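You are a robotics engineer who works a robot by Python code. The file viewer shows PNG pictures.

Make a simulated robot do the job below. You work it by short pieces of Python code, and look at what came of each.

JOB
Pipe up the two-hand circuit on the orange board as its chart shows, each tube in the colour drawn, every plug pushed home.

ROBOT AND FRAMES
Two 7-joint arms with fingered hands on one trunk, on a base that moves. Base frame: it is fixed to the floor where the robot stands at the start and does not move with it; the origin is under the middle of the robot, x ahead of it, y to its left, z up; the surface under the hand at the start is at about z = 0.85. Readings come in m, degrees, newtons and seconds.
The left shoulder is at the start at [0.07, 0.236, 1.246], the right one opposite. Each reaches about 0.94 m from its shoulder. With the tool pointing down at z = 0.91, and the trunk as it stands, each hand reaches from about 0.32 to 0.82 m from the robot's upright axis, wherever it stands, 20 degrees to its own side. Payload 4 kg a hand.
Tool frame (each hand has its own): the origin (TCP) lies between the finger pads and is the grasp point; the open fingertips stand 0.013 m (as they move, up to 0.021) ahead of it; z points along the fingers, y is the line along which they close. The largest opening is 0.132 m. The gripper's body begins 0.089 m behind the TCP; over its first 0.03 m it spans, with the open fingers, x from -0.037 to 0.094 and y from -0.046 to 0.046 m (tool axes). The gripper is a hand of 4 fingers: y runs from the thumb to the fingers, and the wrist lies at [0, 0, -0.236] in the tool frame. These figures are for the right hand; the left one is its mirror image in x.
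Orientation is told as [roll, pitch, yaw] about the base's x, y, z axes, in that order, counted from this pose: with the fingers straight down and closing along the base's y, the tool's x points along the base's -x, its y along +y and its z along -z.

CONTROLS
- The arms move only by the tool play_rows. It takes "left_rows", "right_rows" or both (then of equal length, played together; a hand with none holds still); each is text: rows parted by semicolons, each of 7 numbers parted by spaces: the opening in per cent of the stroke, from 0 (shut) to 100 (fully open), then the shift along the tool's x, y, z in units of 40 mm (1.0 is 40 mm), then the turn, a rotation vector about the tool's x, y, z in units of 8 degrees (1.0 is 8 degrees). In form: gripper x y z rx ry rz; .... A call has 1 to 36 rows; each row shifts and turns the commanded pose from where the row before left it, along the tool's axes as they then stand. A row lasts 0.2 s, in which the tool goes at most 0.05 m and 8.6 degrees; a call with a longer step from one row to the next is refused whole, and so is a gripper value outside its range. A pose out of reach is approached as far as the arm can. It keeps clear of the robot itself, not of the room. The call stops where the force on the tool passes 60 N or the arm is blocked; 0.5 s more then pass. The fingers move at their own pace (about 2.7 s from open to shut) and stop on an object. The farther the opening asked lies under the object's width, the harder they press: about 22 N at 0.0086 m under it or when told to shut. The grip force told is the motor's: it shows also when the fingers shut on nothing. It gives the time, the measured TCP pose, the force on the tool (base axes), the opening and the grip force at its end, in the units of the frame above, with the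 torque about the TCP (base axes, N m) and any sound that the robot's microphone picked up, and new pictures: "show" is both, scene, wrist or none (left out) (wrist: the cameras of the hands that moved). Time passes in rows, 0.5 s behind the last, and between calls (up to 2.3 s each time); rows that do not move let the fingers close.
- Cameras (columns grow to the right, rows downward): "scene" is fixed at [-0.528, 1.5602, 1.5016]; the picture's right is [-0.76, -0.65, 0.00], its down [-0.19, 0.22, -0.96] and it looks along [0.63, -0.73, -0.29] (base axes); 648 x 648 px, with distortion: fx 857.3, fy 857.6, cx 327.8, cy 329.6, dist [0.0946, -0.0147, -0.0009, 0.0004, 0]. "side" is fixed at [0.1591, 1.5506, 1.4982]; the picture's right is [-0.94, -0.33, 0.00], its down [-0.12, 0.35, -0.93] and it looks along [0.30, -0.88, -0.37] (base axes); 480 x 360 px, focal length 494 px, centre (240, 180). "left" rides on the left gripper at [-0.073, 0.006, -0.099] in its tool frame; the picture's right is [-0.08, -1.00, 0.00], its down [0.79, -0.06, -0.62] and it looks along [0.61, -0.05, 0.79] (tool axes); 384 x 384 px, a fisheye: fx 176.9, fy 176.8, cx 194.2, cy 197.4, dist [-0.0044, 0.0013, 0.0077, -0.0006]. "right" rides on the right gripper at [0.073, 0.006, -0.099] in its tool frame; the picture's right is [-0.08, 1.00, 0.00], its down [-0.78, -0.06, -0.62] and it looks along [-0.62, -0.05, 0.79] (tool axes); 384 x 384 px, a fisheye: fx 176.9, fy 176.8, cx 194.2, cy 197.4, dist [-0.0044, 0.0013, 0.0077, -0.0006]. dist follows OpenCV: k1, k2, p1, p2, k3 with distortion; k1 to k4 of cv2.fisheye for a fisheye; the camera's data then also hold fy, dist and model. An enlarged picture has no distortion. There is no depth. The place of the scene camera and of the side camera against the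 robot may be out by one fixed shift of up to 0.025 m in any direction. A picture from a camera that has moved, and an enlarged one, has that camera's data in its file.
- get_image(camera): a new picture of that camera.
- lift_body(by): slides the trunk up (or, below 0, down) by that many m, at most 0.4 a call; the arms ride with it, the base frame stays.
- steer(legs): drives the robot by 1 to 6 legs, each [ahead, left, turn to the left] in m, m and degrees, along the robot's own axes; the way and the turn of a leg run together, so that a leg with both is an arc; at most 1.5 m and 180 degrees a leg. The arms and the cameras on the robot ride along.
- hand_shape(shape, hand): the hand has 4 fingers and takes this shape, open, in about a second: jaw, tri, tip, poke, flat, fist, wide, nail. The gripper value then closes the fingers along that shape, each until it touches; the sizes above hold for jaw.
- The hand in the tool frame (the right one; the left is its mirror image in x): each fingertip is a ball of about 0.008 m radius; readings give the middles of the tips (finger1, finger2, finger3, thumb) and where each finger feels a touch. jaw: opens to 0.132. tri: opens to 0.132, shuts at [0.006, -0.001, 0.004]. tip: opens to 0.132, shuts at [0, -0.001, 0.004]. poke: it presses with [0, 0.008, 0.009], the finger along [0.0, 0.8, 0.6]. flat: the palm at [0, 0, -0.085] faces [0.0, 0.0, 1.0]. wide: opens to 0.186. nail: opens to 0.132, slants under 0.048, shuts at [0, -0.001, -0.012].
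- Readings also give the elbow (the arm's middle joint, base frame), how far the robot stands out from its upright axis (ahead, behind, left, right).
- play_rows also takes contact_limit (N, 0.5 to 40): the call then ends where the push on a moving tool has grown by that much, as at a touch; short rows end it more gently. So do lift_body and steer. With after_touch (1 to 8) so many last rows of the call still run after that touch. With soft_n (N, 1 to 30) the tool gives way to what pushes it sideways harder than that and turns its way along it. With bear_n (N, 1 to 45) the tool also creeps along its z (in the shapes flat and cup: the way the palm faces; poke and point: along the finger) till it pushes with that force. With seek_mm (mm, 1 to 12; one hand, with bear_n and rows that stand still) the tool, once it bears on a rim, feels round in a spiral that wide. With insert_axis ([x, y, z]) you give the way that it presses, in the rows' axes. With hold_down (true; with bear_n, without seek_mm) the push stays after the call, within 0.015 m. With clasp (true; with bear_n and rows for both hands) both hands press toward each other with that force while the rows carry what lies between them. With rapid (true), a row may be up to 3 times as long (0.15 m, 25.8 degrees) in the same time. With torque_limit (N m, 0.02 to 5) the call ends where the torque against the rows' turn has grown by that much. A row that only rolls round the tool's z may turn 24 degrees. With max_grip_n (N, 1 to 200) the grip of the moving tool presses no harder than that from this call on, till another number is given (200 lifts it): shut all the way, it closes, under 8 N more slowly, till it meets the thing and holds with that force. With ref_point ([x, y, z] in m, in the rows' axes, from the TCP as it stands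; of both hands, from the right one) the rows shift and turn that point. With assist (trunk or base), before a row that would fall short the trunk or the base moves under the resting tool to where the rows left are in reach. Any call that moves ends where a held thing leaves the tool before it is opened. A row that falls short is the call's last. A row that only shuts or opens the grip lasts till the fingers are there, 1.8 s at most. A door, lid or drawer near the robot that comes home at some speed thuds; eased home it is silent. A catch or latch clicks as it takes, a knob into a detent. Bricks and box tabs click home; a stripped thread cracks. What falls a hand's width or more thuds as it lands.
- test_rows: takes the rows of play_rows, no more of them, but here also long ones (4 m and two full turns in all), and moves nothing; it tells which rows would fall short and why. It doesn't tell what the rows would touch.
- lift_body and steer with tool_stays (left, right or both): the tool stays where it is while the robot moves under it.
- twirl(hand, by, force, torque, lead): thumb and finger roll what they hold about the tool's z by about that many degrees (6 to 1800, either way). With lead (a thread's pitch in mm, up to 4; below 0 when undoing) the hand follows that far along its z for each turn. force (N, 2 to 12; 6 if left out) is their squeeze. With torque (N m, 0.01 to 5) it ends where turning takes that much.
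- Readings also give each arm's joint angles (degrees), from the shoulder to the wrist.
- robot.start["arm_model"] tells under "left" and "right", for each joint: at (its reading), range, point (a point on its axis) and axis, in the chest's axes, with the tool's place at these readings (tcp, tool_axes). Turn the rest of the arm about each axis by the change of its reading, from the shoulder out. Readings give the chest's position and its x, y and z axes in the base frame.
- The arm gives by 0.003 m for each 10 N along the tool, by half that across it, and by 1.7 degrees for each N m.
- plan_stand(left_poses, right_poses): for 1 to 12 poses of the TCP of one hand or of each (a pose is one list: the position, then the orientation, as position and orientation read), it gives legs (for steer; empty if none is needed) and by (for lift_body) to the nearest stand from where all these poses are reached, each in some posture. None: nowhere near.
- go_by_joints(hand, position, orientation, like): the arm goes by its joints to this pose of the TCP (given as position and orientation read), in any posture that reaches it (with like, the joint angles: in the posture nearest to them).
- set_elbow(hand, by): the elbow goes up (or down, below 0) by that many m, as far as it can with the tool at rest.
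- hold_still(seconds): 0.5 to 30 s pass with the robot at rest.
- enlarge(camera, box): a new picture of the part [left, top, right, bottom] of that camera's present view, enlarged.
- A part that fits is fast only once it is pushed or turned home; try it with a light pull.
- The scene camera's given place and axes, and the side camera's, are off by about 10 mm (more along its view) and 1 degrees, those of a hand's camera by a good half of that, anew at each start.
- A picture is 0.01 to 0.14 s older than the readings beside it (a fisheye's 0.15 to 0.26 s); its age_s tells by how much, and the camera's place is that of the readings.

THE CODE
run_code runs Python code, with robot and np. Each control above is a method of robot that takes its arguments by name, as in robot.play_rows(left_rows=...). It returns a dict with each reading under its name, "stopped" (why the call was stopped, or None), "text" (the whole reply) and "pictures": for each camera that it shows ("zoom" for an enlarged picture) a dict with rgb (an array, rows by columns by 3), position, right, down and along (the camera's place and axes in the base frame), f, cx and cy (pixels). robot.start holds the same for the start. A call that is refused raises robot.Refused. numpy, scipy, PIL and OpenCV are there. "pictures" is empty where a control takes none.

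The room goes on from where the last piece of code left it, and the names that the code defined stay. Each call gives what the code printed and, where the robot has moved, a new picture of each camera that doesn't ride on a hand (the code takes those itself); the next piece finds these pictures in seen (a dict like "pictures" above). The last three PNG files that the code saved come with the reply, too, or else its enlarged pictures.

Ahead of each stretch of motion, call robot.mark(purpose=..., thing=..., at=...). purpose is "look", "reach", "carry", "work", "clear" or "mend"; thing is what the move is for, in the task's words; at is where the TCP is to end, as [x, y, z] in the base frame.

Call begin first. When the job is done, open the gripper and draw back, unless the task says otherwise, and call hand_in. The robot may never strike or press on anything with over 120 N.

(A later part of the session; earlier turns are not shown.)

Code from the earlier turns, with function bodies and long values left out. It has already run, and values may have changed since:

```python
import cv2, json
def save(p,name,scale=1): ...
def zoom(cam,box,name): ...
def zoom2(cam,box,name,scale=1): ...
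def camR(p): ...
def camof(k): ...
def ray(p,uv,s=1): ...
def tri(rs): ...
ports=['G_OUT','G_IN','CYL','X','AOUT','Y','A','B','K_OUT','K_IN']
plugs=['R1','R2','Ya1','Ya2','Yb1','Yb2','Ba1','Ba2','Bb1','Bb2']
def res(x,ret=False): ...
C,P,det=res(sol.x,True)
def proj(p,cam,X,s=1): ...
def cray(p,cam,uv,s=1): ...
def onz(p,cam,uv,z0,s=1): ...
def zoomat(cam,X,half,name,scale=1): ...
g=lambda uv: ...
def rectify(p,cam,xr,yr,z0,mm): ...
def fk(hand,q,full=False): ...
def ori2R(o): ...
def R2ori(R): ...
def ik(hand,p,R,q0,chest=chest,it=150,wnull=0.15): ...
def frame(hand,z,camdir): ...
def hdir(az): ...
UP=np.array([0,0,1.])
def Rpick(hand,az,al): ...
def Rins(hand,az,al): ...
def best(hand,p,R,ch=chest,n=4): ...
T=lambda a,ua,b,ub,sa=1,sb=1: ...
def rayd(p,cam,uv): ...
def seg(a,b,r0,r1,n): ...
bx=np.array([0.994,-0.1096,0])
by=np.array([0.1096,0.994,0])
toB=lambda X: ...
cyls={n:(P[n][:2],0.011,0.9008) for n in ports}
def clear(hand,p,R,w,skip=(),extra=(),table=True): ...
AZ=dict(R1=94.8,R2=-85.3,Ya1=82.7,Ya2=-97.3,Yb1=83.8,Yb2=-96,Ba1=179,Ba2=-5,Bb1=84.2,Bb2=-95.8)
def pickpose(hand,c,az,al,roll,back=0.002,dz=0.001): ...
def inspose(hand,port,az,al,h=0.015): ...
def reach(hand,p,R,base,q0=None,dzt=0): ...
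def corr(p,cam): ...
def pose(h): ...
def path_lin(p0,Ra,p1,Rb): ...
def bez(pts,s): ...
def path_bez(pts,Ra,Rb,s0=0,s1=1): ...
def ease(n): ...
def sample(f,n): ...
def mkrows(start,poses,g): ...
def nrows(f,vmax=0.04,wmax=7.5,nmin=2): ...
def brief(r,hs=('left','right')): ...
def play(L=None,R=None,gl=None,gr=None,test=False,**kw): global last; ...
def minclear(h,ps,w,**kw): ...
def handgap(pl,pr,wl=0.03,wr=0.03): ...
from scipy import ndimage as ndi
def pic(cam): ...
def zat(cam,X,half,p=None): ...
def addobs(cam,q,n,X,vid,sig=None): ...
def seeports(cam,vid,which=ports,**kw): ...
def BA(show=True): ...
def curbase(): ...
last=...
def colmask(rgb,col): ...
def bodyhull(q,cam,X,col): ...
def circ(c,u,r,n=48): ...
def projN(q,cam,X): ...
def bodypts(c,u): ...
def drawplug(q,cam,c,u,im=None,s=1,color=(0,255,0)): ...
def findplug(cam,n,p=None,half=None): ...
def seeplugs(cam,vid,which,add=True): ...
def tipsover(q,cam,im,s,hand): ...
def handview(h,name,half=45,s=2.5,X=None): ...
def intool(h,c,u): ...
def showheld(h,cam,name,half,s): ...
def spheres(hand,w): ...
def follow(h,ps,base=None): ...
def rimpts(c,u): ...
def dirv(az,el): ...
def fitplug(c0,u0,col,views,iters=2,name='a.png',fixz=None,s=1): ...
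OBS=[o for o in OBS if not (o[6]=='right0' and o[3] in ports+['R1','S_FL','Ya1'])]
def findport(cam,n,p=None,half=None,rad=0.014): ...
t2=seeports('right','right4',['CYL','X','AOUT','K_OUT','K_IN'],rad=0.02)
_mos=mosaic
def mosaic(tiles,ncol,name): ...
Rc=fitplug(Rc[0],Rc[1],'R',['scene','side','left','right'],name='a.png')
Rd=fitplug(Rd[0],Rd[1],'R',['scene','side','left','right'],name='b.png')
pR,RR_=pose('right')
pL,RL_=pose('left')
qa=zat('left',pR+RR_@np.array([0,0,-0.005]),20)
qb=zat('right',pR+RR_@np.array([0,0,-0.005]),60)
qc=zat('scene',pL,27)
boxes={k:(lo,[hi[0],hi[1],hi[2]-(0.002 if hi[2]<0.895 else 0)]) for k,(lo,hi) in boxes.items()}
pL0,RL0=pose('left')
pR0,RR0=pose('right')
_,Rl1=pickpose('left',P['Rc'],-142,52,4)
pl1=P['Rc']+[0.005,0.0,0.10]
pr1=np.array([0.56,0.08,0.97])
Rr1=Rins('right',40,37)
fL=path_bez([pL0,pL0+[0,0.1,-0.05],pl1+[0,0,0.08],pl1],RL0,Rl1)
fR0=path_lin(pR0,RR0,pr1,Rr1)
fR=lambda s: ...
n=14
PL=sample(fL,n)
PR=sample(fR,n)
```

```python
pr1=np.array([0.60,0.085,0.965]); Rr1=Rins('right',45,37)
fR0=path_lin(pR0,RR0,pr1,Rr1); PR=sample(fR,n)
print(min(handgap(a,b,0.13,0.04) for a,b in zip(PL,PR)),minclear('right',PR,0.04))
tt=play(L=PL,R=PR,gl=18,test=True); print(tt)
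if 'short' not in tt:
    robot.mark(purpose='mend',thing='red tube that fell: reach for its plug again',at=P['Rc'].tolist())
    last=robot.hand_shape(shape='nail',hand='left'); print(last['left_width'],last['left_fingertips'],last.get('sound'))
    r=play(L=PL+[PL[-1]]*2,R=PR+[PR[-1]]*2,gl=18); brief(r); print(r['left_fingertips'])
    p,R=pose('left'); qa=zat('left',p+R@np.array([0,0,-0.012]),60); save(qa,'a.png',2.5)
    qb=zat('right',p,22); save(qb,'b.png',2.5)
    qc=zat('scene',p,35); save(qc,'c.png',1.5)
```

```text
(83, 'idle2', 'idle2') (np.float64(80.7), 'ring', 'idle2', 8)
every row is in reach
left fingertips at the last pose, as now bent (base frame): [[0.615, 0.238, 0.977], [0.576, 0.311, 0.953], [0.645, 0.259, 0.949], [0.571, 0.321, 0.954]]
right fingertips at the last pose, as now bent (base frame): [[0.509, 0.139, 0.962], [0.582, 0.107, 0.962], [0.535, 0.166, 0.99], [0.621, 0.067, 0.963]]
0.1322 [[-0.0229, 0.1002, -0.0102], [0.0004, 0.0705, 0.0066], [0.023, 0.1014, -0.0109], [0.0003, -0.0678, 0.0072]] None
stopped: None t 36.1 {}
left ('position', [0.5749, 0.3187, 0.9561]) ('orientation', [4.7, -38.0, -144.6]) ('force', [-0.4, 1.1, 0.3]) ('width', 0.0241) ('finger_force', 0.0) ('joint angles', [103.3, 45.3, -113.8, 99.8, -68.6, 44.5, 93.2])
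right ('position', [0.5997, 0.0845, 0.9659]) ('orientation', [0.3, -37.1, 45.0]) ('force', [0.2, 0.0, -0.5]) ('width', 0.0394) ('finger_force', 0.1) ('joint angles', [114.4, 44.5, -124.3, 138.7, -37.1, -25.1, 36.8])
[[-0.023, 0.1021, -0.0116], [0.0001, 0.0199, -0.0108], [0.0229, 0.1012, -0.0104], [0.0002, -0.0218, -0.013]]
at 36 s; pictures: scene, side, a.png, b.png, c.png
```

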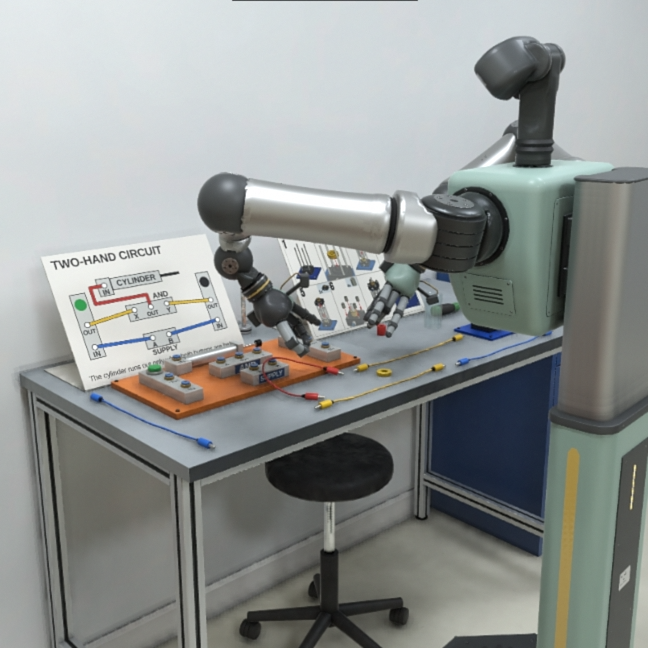

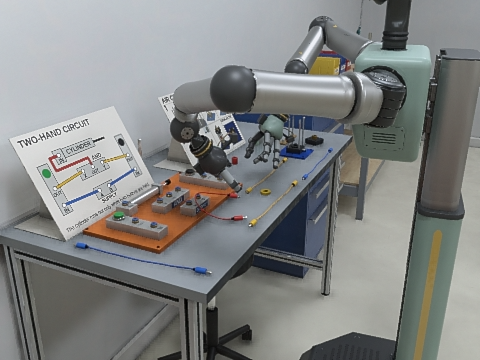

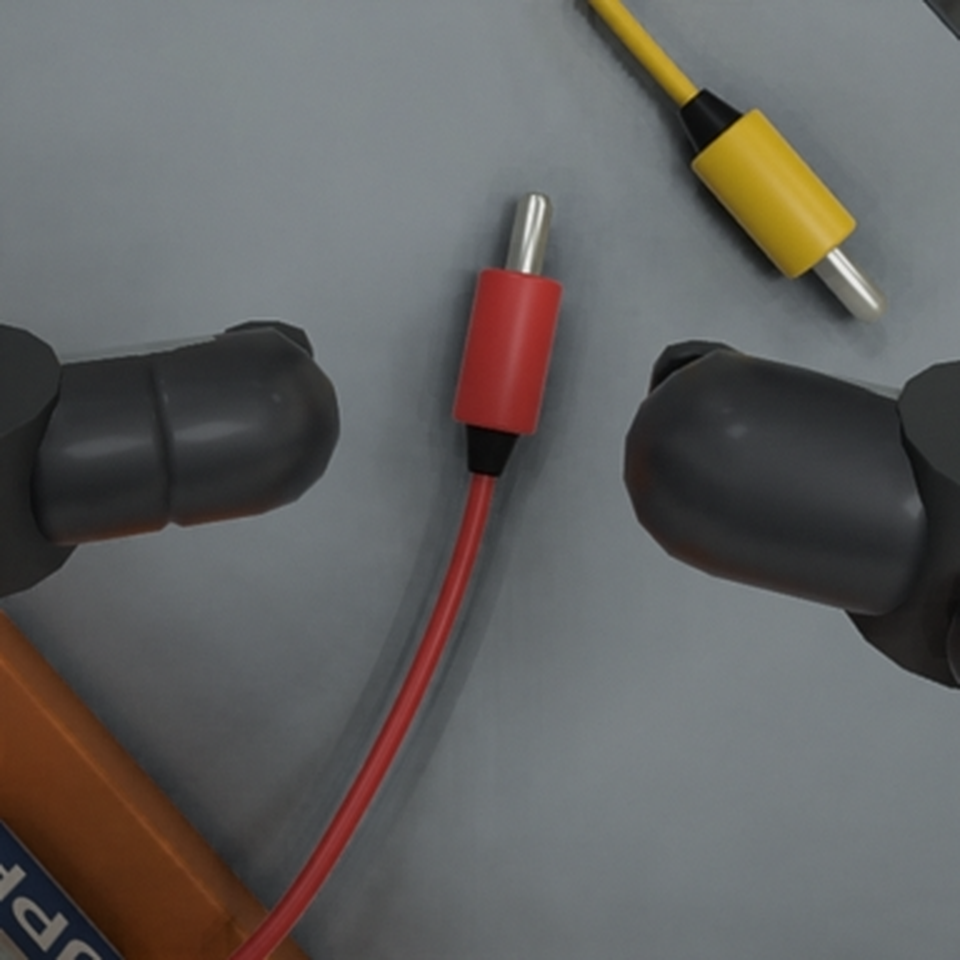

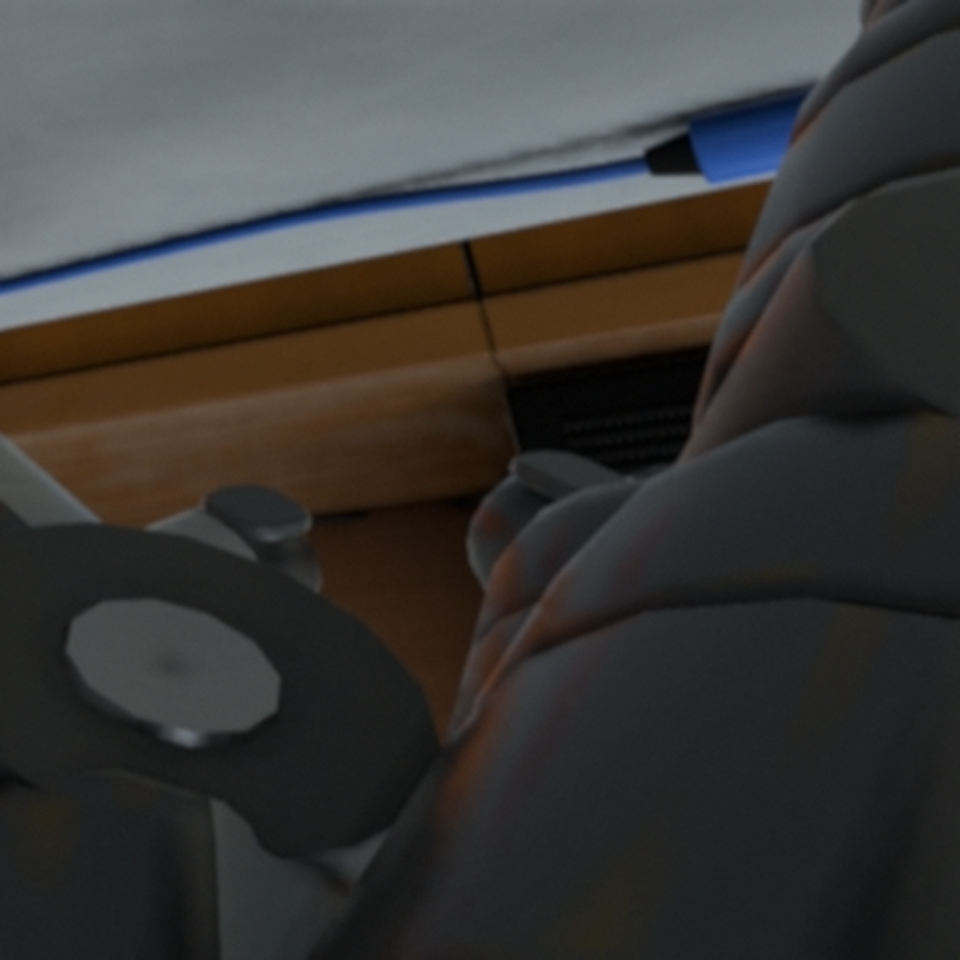

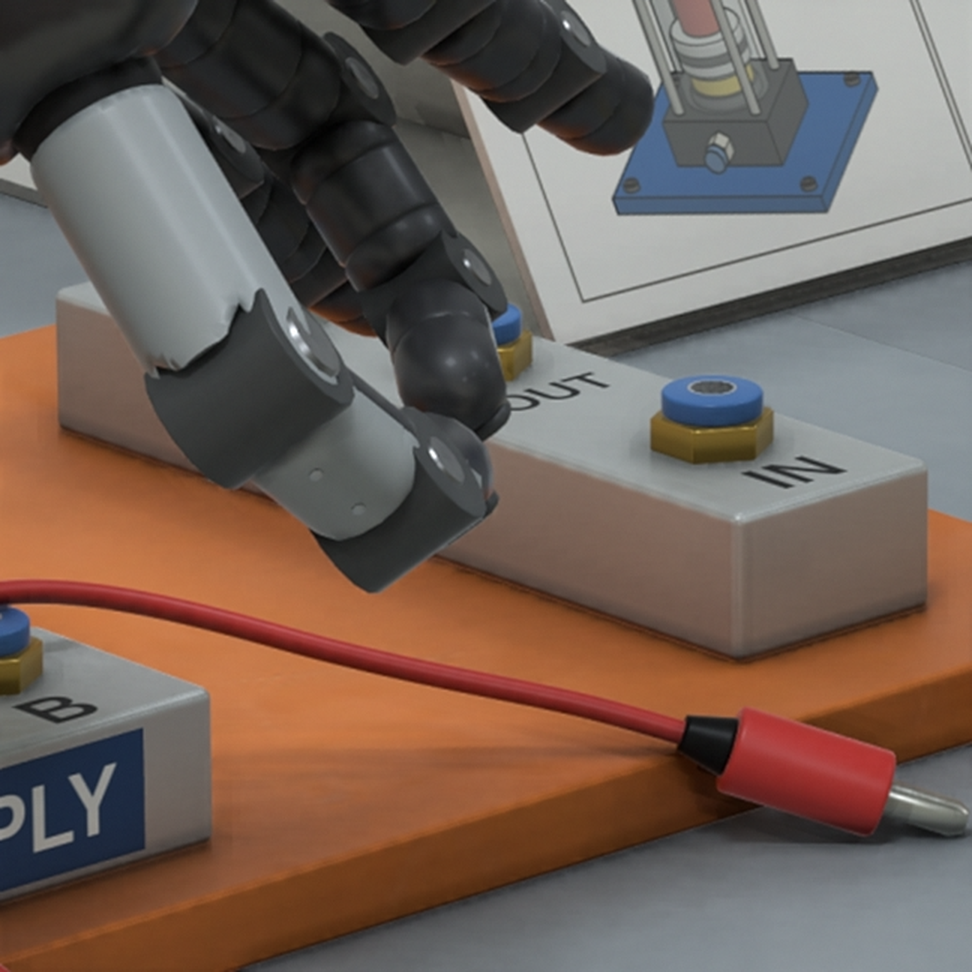

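```python
def spheres(hand,w):
    S=[];lab=[]
    e=max(w-0.008,0)/2
    for tip,dip,pip,base,rr in (((0,0.0115+e,0.0045),(0,0.029+0.9*e,-0.011),(0,0.044+0.6*e,-0.042),(0,0.03,-0.085),0.0),((0,-0.011-e,0.003),(0,-0.022-0.9*e,-0.016),(0,-0.042-0.6*e,-0.043),(0,-0.03,-0.085),0.0012)):
        a=[np.r_[tip,0.0085+rr]]; S+=a; lab+=['tip']
        a=seg(dip,pip,0.012+rr,0.013+rr,4)+seg(pip,base,0.012+rr,0.012+rr,4); S+=a; lab+=['act']*len(a)
    for x in (0.023,-0.023):
        a=seg((x,0.03,-0.085),(x,0.085,-0.027),0.012,0.012,7)+[np.r_[x,0.101,-0.0105,0.009]]; S+=a; lab+=['idle']*len(a)
        if w<0.012:
            a=seg((x,0.062,-0.045),(x,0.075,-0.018),0.012,0.012,3)+[np.r_[x,0.078,0.003,0.009]]; S+=a; lab+=['idle2']*len(a)
    for x in (-0.02,0.02):
        for y in (-0.026,0,0.026):
            for zz in (-0.103,-0.125): S.append(np.r_[x,y,zz,0.021]); lab.append('palm')
    S+=[np.r_[0.08,0.006,-0.108,0.019],np.r_[0.088,0.006,-0.12,0.019],np.r_[0.055,0.006,-0.112,0.01]]; lab+=['cam']*3
    S+=[np.r_[-0.045,0.005,-0.11,0.017],np.r_[-0.045,0.005,-0.128,0.017]]; lab+=['back']*2
    a=seg((0,0,-0.15),(0,0,-0.236),0.035,0.047,4); S+=a; lab+=['wrist']*4
    S=np.array(S)
    if hand=='left': S[:,0]*=-1
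    return S,np.array(lab)
o=findplug('left','Rc'); print(o[0],o[1],o[4]); addobs('left',o[2],'Rc',o[0],'left5',0.001)
plugs.append('Rc') if 'Rc' not in plugs else None
for cam in ('scene','side','right'):
    o2=findplug(cam,'Rc'); print(cam,None if o2 is None else (o2[0],o2[1],o2[4]))
    if o2 is not None and o2[4]<1.5: addobs(cam,o2[2],'Rc',o2[0],cam+('0' if cam!='right' else '5'),{'scene':0.0002,'side':0.0003}.get(cam,0.001))
_=seeplugs('left','left5',['Ya1']); _=seeports('right','right5',['K_IN','K_OUT','Y','AOUT','X','CYL']); _=seeplugs('right','right5',['Yb1','Ya1'])
BA()
for al,roll in ((42,2),(42,3),(45,2),(45,3),(48,2)):
    p,R=pickpose('left',P['Rc'],AZ['Rc'],al,roll,dz=0.0058); print(al,roll,clear('left',p,R,0.022))
```

```text
[0.5686 0.3177 0.8565] -149.13519965876637 0.41960206615927054
scene (array([0.5694, 0.3164, 0.8565]), np.float64(-149.4976553640488), np.float64(0.5865762793752066))
side (array([0.5691, 0.3164, 0.8565]), np.float64(-148.66226679671195), np.float64(0.3986597756093483))
right (array([0.5706, 0.3169, 0.8565]), np.float64(-149.2558124076123), np.float64(0.8558642430010595))
left Ya1 [-0.9  1.4] az 82.5 rms 0.47 grow 0.2
right K_IN [2.  0.6]; right K_OUT [2.2 0.6]; 
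right Yb1 [1.7 1.4] az 84.3 rms 2.38 grow -1.7
scene [12.7 10.8 13. ] [0.17 0.06 0.08]
side [10.3  9.   7.1] [ 0.33  0.48 -0.05]
left [-1.4 -0.8  5. ] [-0.15 -0.44 -0.05]
right [-6.4  3.7 -7.4] [ 0.46 -0.49 -0.22]
{'G_OUT': [0.8024, 0.4958, 0.9008], 'G_IN': [0.7426, 0.5027, 0.9009], 'CYL': [0.8879, 0.4055, 0.9008], 'X': [0.8015, 0.3549, 0.9009], 'AOUT': [0.7959, 0.3053, 0.9009], 'Y': [0.7902, 0.2555, 0.9008], 'A': [0.7141, 0.3396, 0.9009], 'B': [0.7084, 0.29, 0.9009], 'K_OUT': [0.7594, 0.1179, 0.9008], 'K_IN': [0.6998, 0.1246, 0.9008], 'R1': [0.6164, 0.2555, 0.8577], 'R2': [0.6428, -0.082, 0.8578], 'Ya1': [0.5201, 0.333, 0.8576], 'Ya2': [0.4758, -0.003, 0.8577], 'Yb1': [0.6039, 0.1094, 0.8577], 'Yb2': [0.5664, -0.2268, 0.8578], 'Ba1': [0.5611, 0.6144, 0.8575], 'Ba2': [0.8999, 0.6057, 0.8577], 'Bb1': [0.4548, -0.0758, 0.8576], 'Bb2': [0.4194, -0.4131, 0.8576], 'Rc': [0.5697, 0.3174, 0.8576]}
worst [('left0', 'R2', np.float64(3.1)), ('right0', 'Yb1', np.float64(2.6)), ('side0', 'R1', np.float64(2.1)), ('right0', 'Yb1', np.float64(1.8)), ('side0', 'Ya2', np.float64(1.6))] views max 0.0004 0.06
42 2 [(np.float64(0.5), 'board', 'idle'), (np.float64(0.8), 'table', 'idle'), (np.float64(10.0), 'SUP', 'back')]
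42 3 [(np.float64(0.6), 'board', 'idle'), (np.float64(2.6), 'table', 'idle'), (np.float64(10.5), 'SUP', 'back')]
45 2 [(np.float64(0.4), 'board', 'idle'), (np.float64(2.1), 'table', 'idle'), (np.float64(15.2), 'SUP', 'back')]
45 3 [(np.float64(0.4), 'board', 'idle'), (np.float64(3.9), 'table', 'idle'), (np.float64(15.8), 'SUP', 'back')]
48 2 [(np.float64(0.2), 'board', 'idle'), (np.float64(3.5), 'table', 'idle'), (np.float64(19.5), 'SUP', 'idle')]
at 36 s; pictures: 302_zoom.png, 304_zoom.png, 305_zoom.png
```

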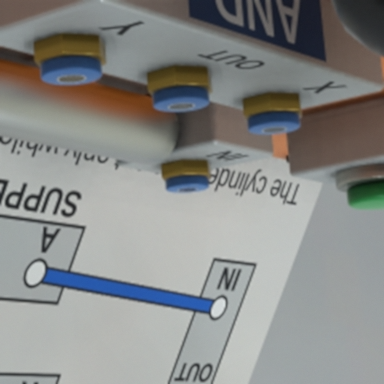

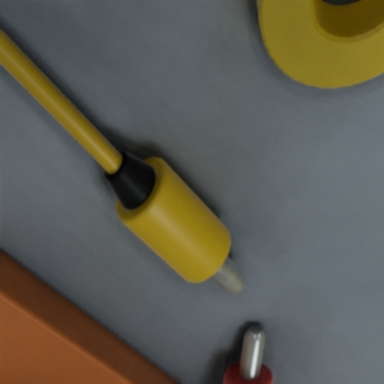

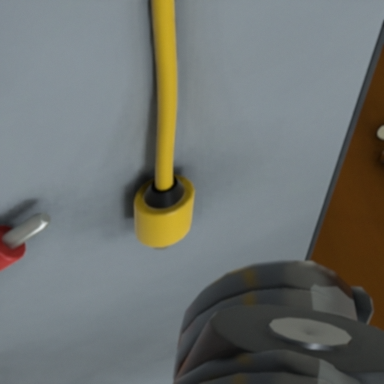

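```python
zt=0.8503
pp,Rp=pickpose('left',P['Rc'],-151.5,45,2.2,dz=0.0055,back=0.002); print(clear('left',pp,Rp,0.022))
last=robot.hand_shape(shape='tip',hand='left')
p0,Ra=pose('left'); p1=pp+UP*0.02
ps=sample(path_bez([p0,p1+UP*0.04,p1],Ra,Rp),12)+[(p1,Rp)]*1
r=play(L=ps,gl=17); brief(r,['left']); print(r['left_fingertips'])
o=findplug('left','Rc'); print(o[0],o[1],o[4]); 
save(pic('left'),'a.png',2)
q=zat('scene',P['Rc']+[0.04,0,0.03],60); save(q,'b.png',1.4)
```

```text
[(np.float64(1.4), 'table', 'idle'), (np.float64(3.0), 'board', 'idle'), (np.float64(13.1), 'SUP', 'back')]
stopped: None t 40.0 {}
left ('position', [0.575, 0.3162, 0.8847]) ('orientation', [3.7, -44.8, -154.3]) ('force', [-1.0, -0.3, -0.3]) ('width', 0.0228) ('finger_force', 0.0) ('joint angles', [96.0, 32.3, -122.5, 83.4, -69.8, 52.6, 74.3])
[[-0.0233, 0.1003, -0.0095], [0.0006, 0.0195, 0.0051], [0.0232, 0.1016, -0.0122], [-0.0006, -0.021, 0.0026]]
[0.5701 0.3149 0.8576] -149.05299400931528 0.2566793191461998
at 40 s; pictures: scene, side, a.png, b.png
```

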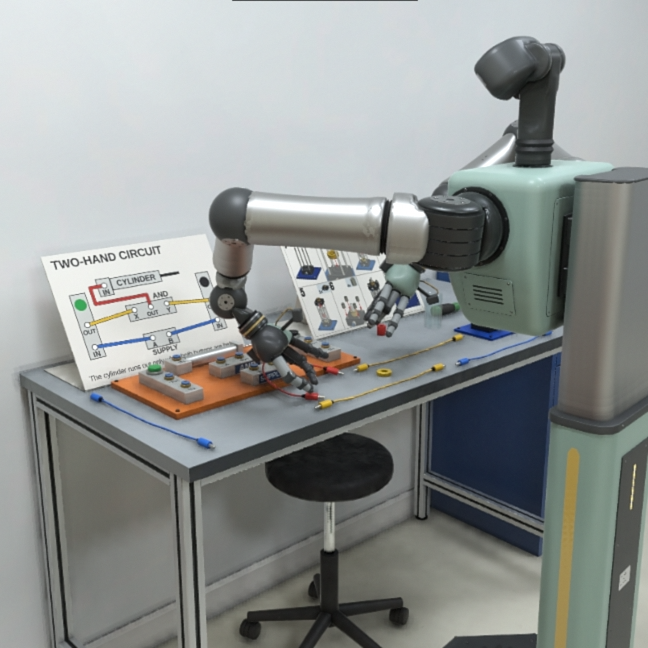

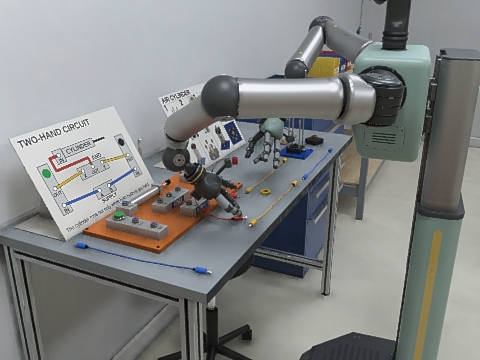

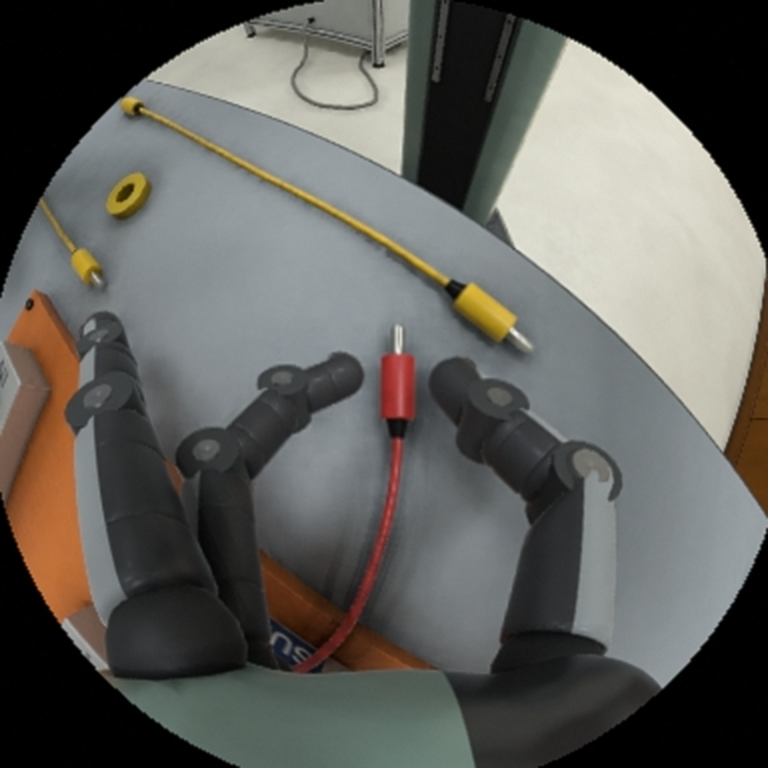

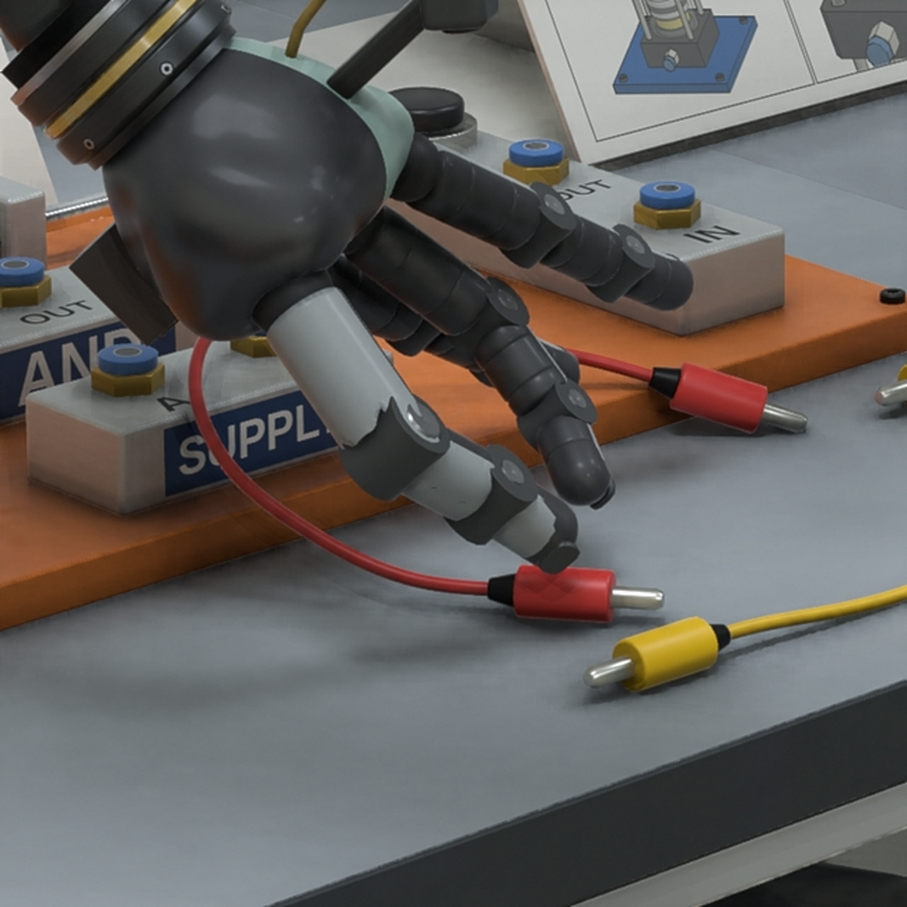

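```python
_=seeplugs('left','left6',['Ya1','Rc','Yb1'],add=False); print(findplug('scene','Rc')[:2])
c=o[0]
pp,Rp=pickpose('left',c,-151.0,45,2.2,dz=0.0055,back=0.002)
hs=[0.015,0.010,0.006,0.0035,0.002,0.001,0,-0.001,-0.002,-0.003]
r=play(L=[(pp+UP*h,Rp) for h in hs],gl=17,contact_limit=3); brief(r,['left']); print(pp,r.get('left_touch'),r['left_fingertips'])
q=handview('left','a.png',50)
p,R=pose('left'); print([ (p+R@np.array(t)).round(4) for t in r['left_fingertips']])
```

```text
left Ya1 [ 0.3 -2.5] az 82.6 rms 0.53 grow 0.8
left Rc [ 0.4 -2.5] az -149.0 rms 0.27 grow 0.9
left Yb1 [ 0.8 -4.6] az 83.9 rms 1.66 grow -0.5
(array([0.5699, 0.3172, 0.8576]), np.float64(-149.2665788728231))
stopped: stopped in row 10 (left hand): the force on the tool changed by as much as was asked; the commanded pose now lies on the row's line, as far along as the tool got t 42.6 {}
left ('position', [0.5744, 0.3178, 0.8665]) ('orientation', [3.0, -45.1, -153.4]) ('force', [-0.3, -0.4, 0.4]) ('width', 0.0224) ('finger_force', 0.1) ('joint angles', [93.7, 31.4, -122.9, 81.2, -68.9, 52.0, 73.9])
[0.5745 0.3162 0.8657] None [[-0.0233, 0.1003, -0.0095], [0.0006, 0.0195, 0.0051], [0.0232, 0.1016, -0.0122], [-0.0006, -0.021, 0.0026]]
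[array([0.6137, 0.226 , 0.8934]), array([0.581 , 0.299 , 0.8632]), array([0.6453, 0.2405, 0.8624]), array([0.5624, 0.3351, 0.8643])]
at 43 s; pictures: scene, side, a.png
```

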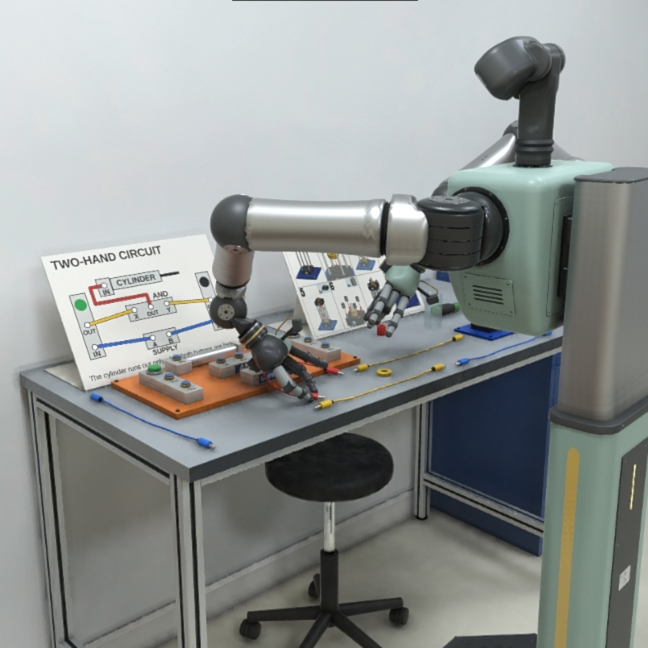

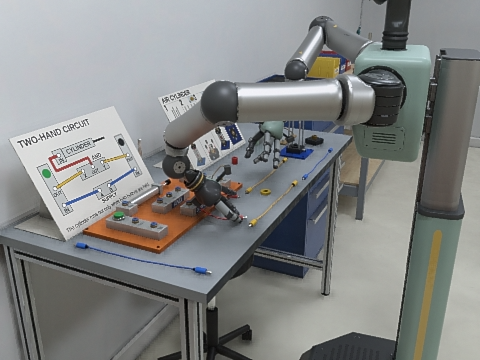

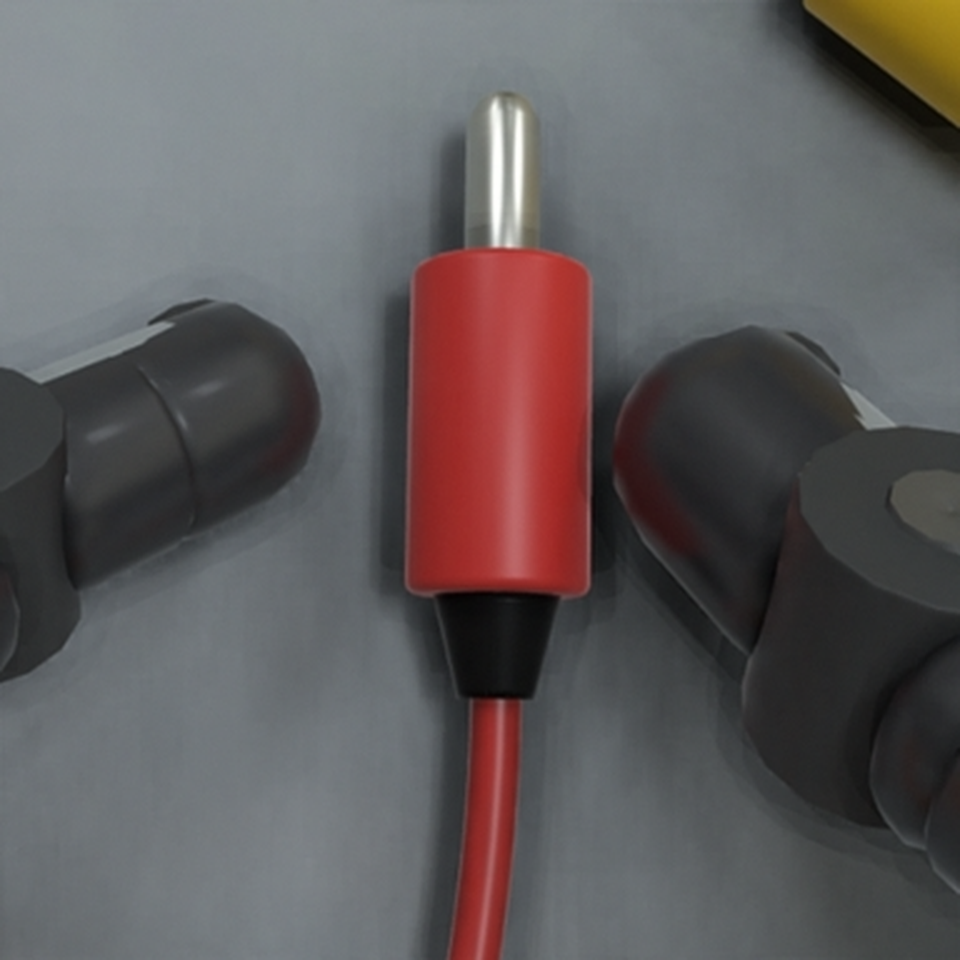

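```python
p0,Ra=pose('left'); dn=(Ra.T@(-UP)).round(4).tolist()
try:
    r=play(L=[(p0,Ra)]*5,gl=17,bear_n=6,insert_axis=dn)
except robot.Refused as e:
    print('refused',e)
print(last['text'])
p,R=pose('left'); print([ (p+R@np.array(t)).round(4) for t in last['left_fingertips']],[None if t is None else (p+R@np.array(t)).round(4) for t in (last.get('left_touch') or [])])
q=handview('left','a.png',50); o=findplug('left','Rc'); print(o[0],o[1],o[4],o[5],intool('left',o[0],hdir(o[1])))
q=zat('scene',P['Rc'],30); save(q,'b.png',1.4)
```

```text
t: 44.0
left_position: [0.5746, 0.3176, 0.8663]
left_orientation: [2.7, -45.2, -153.3]
left_force: [-0.1, -0.1, 5.3]
left_mean force: [-0.15, 0.69, 6.01]
left_wrist_torque: [0.11, 0.1, 0.03]
left_width: 0.0219
left_finger_force: 0.1
left_shape: tip
left_fingertips: [[-0.0233, 0.1003, -0.0095], [0.0006, 0.0195, 0.0051], [0.0232, 0.1016, -0.0122], [-0.0003, -0.0206, 0.0036]]
left_touch: [-, -, -, [0.0055, -0.0228, 0.015]]
left_joint angles: [93.6, 31.1, -123.1, 80.8, -69.1, 52.3, 73.7]
left_elbow: [0.524, 0.5422, 1.2456]
right_position: [0.5995, 0.0842, 0.9658]
right_orientation: [0.4, -37.1, 44.9]
right_force: [-0.5, -0.4, -1.1]
right_mean force: [0.09, 0.22, -0.37]
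right_wrist_torque: [0.02, 0.03, -0.02]
right_width: 0.0394
right_finger_force: 0.1
right_shape: tip
right_fingertips: [[0.0232, 0.102, -0.0119], [0.0003, 0.0265, 0.005], [-0.0229, 0.1026, -0.0112], [-0.0002, -0.0291, 0.0043]]
right_joint angles: [114.4, 44.4, -124.3, 138.7, -37.1, -25.1, 36.8]
right_elbow: [0.4594, -0.3142, 1.3387]
left joints allow a turn about the tool's z of: [260.0, -100.0]
trunk travel left (down, up): [-0.723, 0.217]
robot x, y, heading: [0.1412, 0.1474, -0.3]
stands out: [0.643, 0.288, 0.477, 0.54]
chest position: [0.1465, 0.1499, 1.2444]
chest axes: [[1.0, -0.0025, -0.0033], [0.0025, 1.0, 0.0002], [0.0033, -0.0002, 1.0]]
[array([0.6138, 0.2256, 0.8928]), array([0.5812, 0.2988, 0.8629]), array([0.6453, 0.2402, 0.8618]), array([0.5623, 0.3343, 0.8633])] [None, None, None, array([0.558 , 0.3339, 0.8511])]
[0.5698 0.316  0.8576] -148.9028571233814 0.44124198011748134 1.143886624911349 (array([ 0.0026, -0.0012,  0.0096]), array([-0.7026,  0.0433,  0.7103]))
at 44 s; pictures: scene, side, a.png, b.png
```

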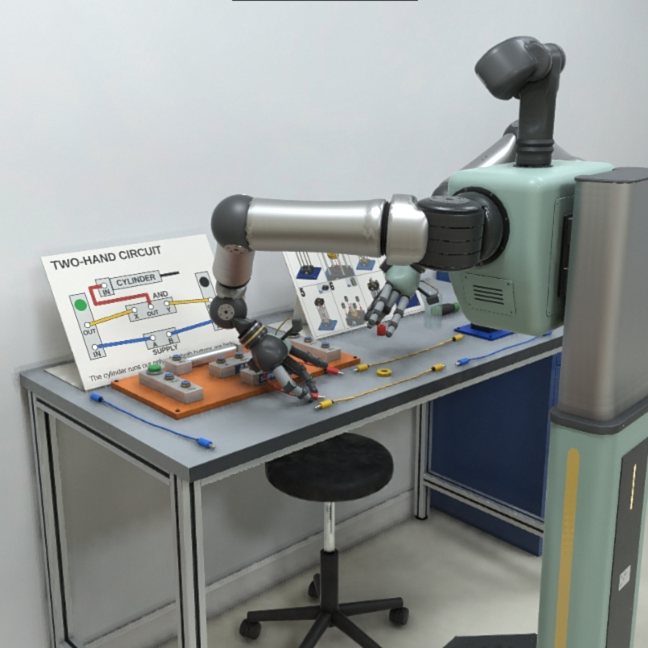

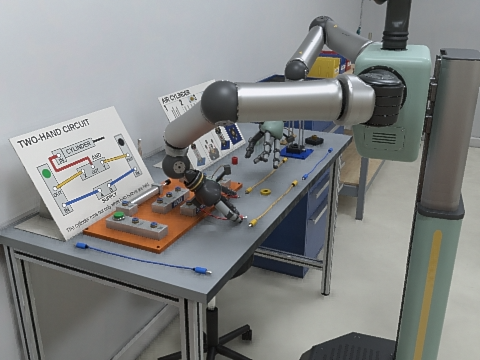

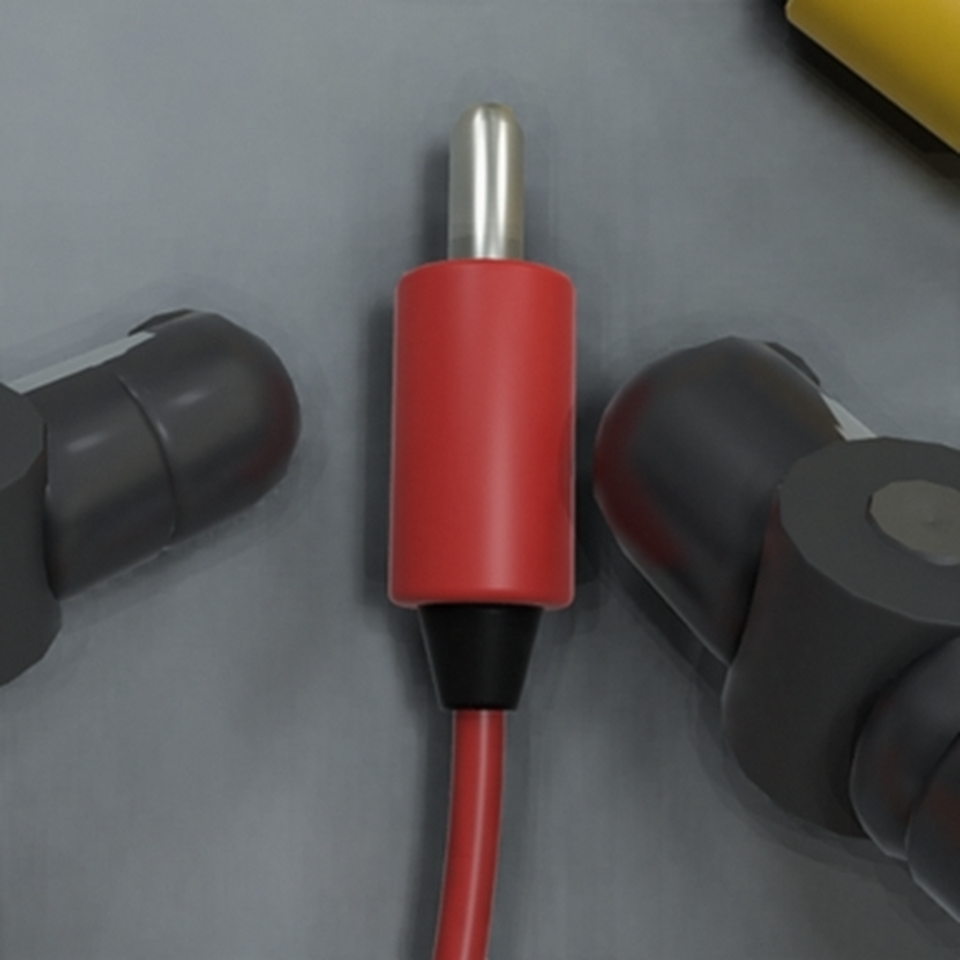

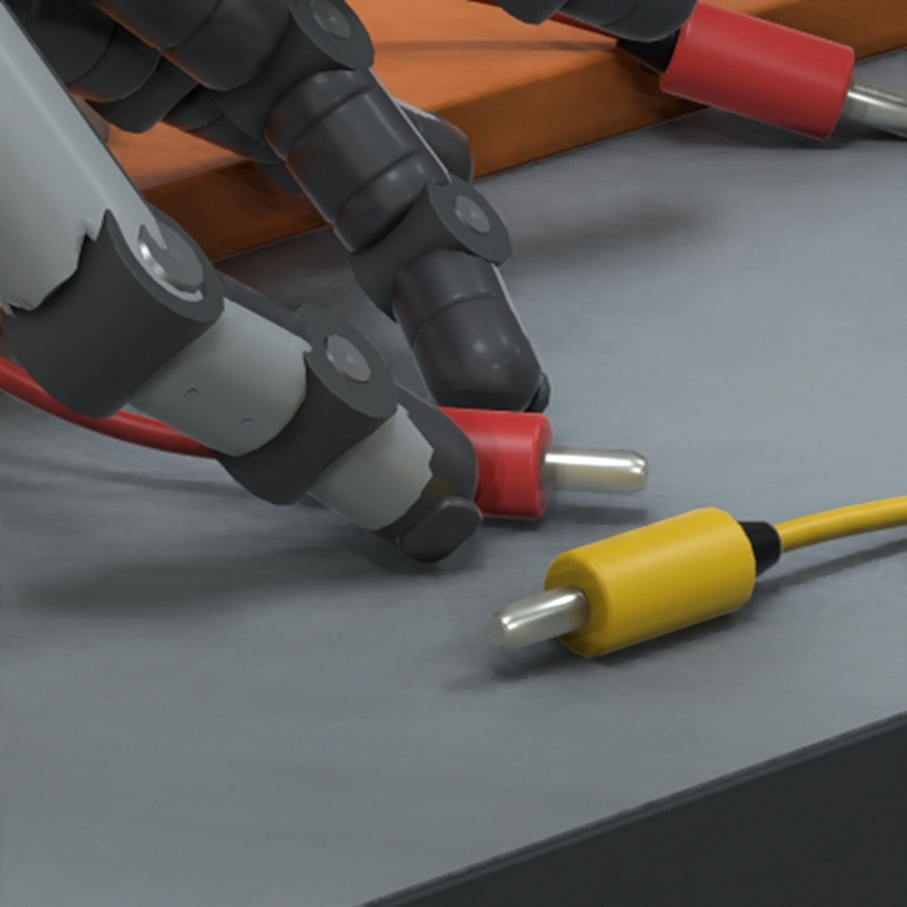

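```python
p0,Ra=pose('left')
r=play(L=[(p0,Ra)]*3,gl=0,bear_n=3,insert_axis=dn,max_grip_n=4); brief(r,['left']); print(r.get('left_touch'),r['left_fingertips'])
q0_=handview('left','a.png',45)
p0,Ra=pose('left')
r=play(L=[(p0+UP*h,Ra) for h in (0.003,0.008,0.012)],gl=0); brief(r,['left']); print(r.get('left_touch'),r['left_fingertips'])
q1_=handview('left','b.png',45)
for i in range(3):
    last=robot.hold_still(seconds=4); print(last['t'],last['left_width'],last['left_finger_force'],last.get('left_touch'),last['left_fingertips'][1::2])
q2_=handview('left','c.png',45)
```

```text
stopped: None t 45.9 {}
left ('position', [0.576, 0.3168, 0.8653]) ('orientation', [3.4, -45.0, -153.8]) ('force', [0.3, -0.6, 2.6]) ('width', 0.0079) ('finger_force', 4.3) ('joint angles', [93.6, 31.5, -122.8, 81.1, -68.9, 51.9, 73.7])
[None, [0.0014, 0.0054, 0.0074], [0.0284, 0.0938, -0.0016], [0.0027, -0.0086, 0.009]] [[-0.0231, 0.0933, -0.0039], [0.0, 0.0124, 0.005], [0.0227, 0.0934, -0.0051], [-0.0006, -0.0139, 0.0043]]
stopped: None t 47.0 {}
left ('position', [0.5736, 0.3168, 0.8766]) ('orientation', [2.9, -45.2, -153.3]) ('force', [0.6, -0.3, -0.8]) ('width', 0.0063) ('finger_force', 2.7) ('joint angles', [94.8, 31.9, -122.4, 82.1, -70.1, 52.4, 74.0])
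[None, [0.0019, 0.0055, 0.0071], None, [0.0024, -0.0072, 0.0056]] [[-0.0236, 0.0899, -0.0035], [0.0007, 0.0111, 0.0059], [0.0232, 0.0931, -0.004], [-0.0002, -0.0144, 0.0046]]
51.0 0.0063 3.1 [None, [0.0022, 0.0062, 0.0066], None, [0.0021, -0.0078, 0.0062]] [[0.0007, 0.0111, 0.0059], [-0.0002, -0.0144, 0.0046]]
55.0 0.0063 2.8 [None, [0.0021, 0.006, 0.0061], None, [0.0019, -0.0085, 0.0058]] [[0.0007, 0.0111, 0.0059], [-0.0002, -0.0144, 0.0046]]
59.0 0.0063 2.8 [None, [0.0024, 0.0063, 0.0065], None, [0.0023, -0.0078, 0.0062]] [[0.0007, 0.0111, 0.0059], [-0.0002, -0.0144, 0.0046]]
at 59 s; pictures: scene, side, a.png, b.png, c.png
```

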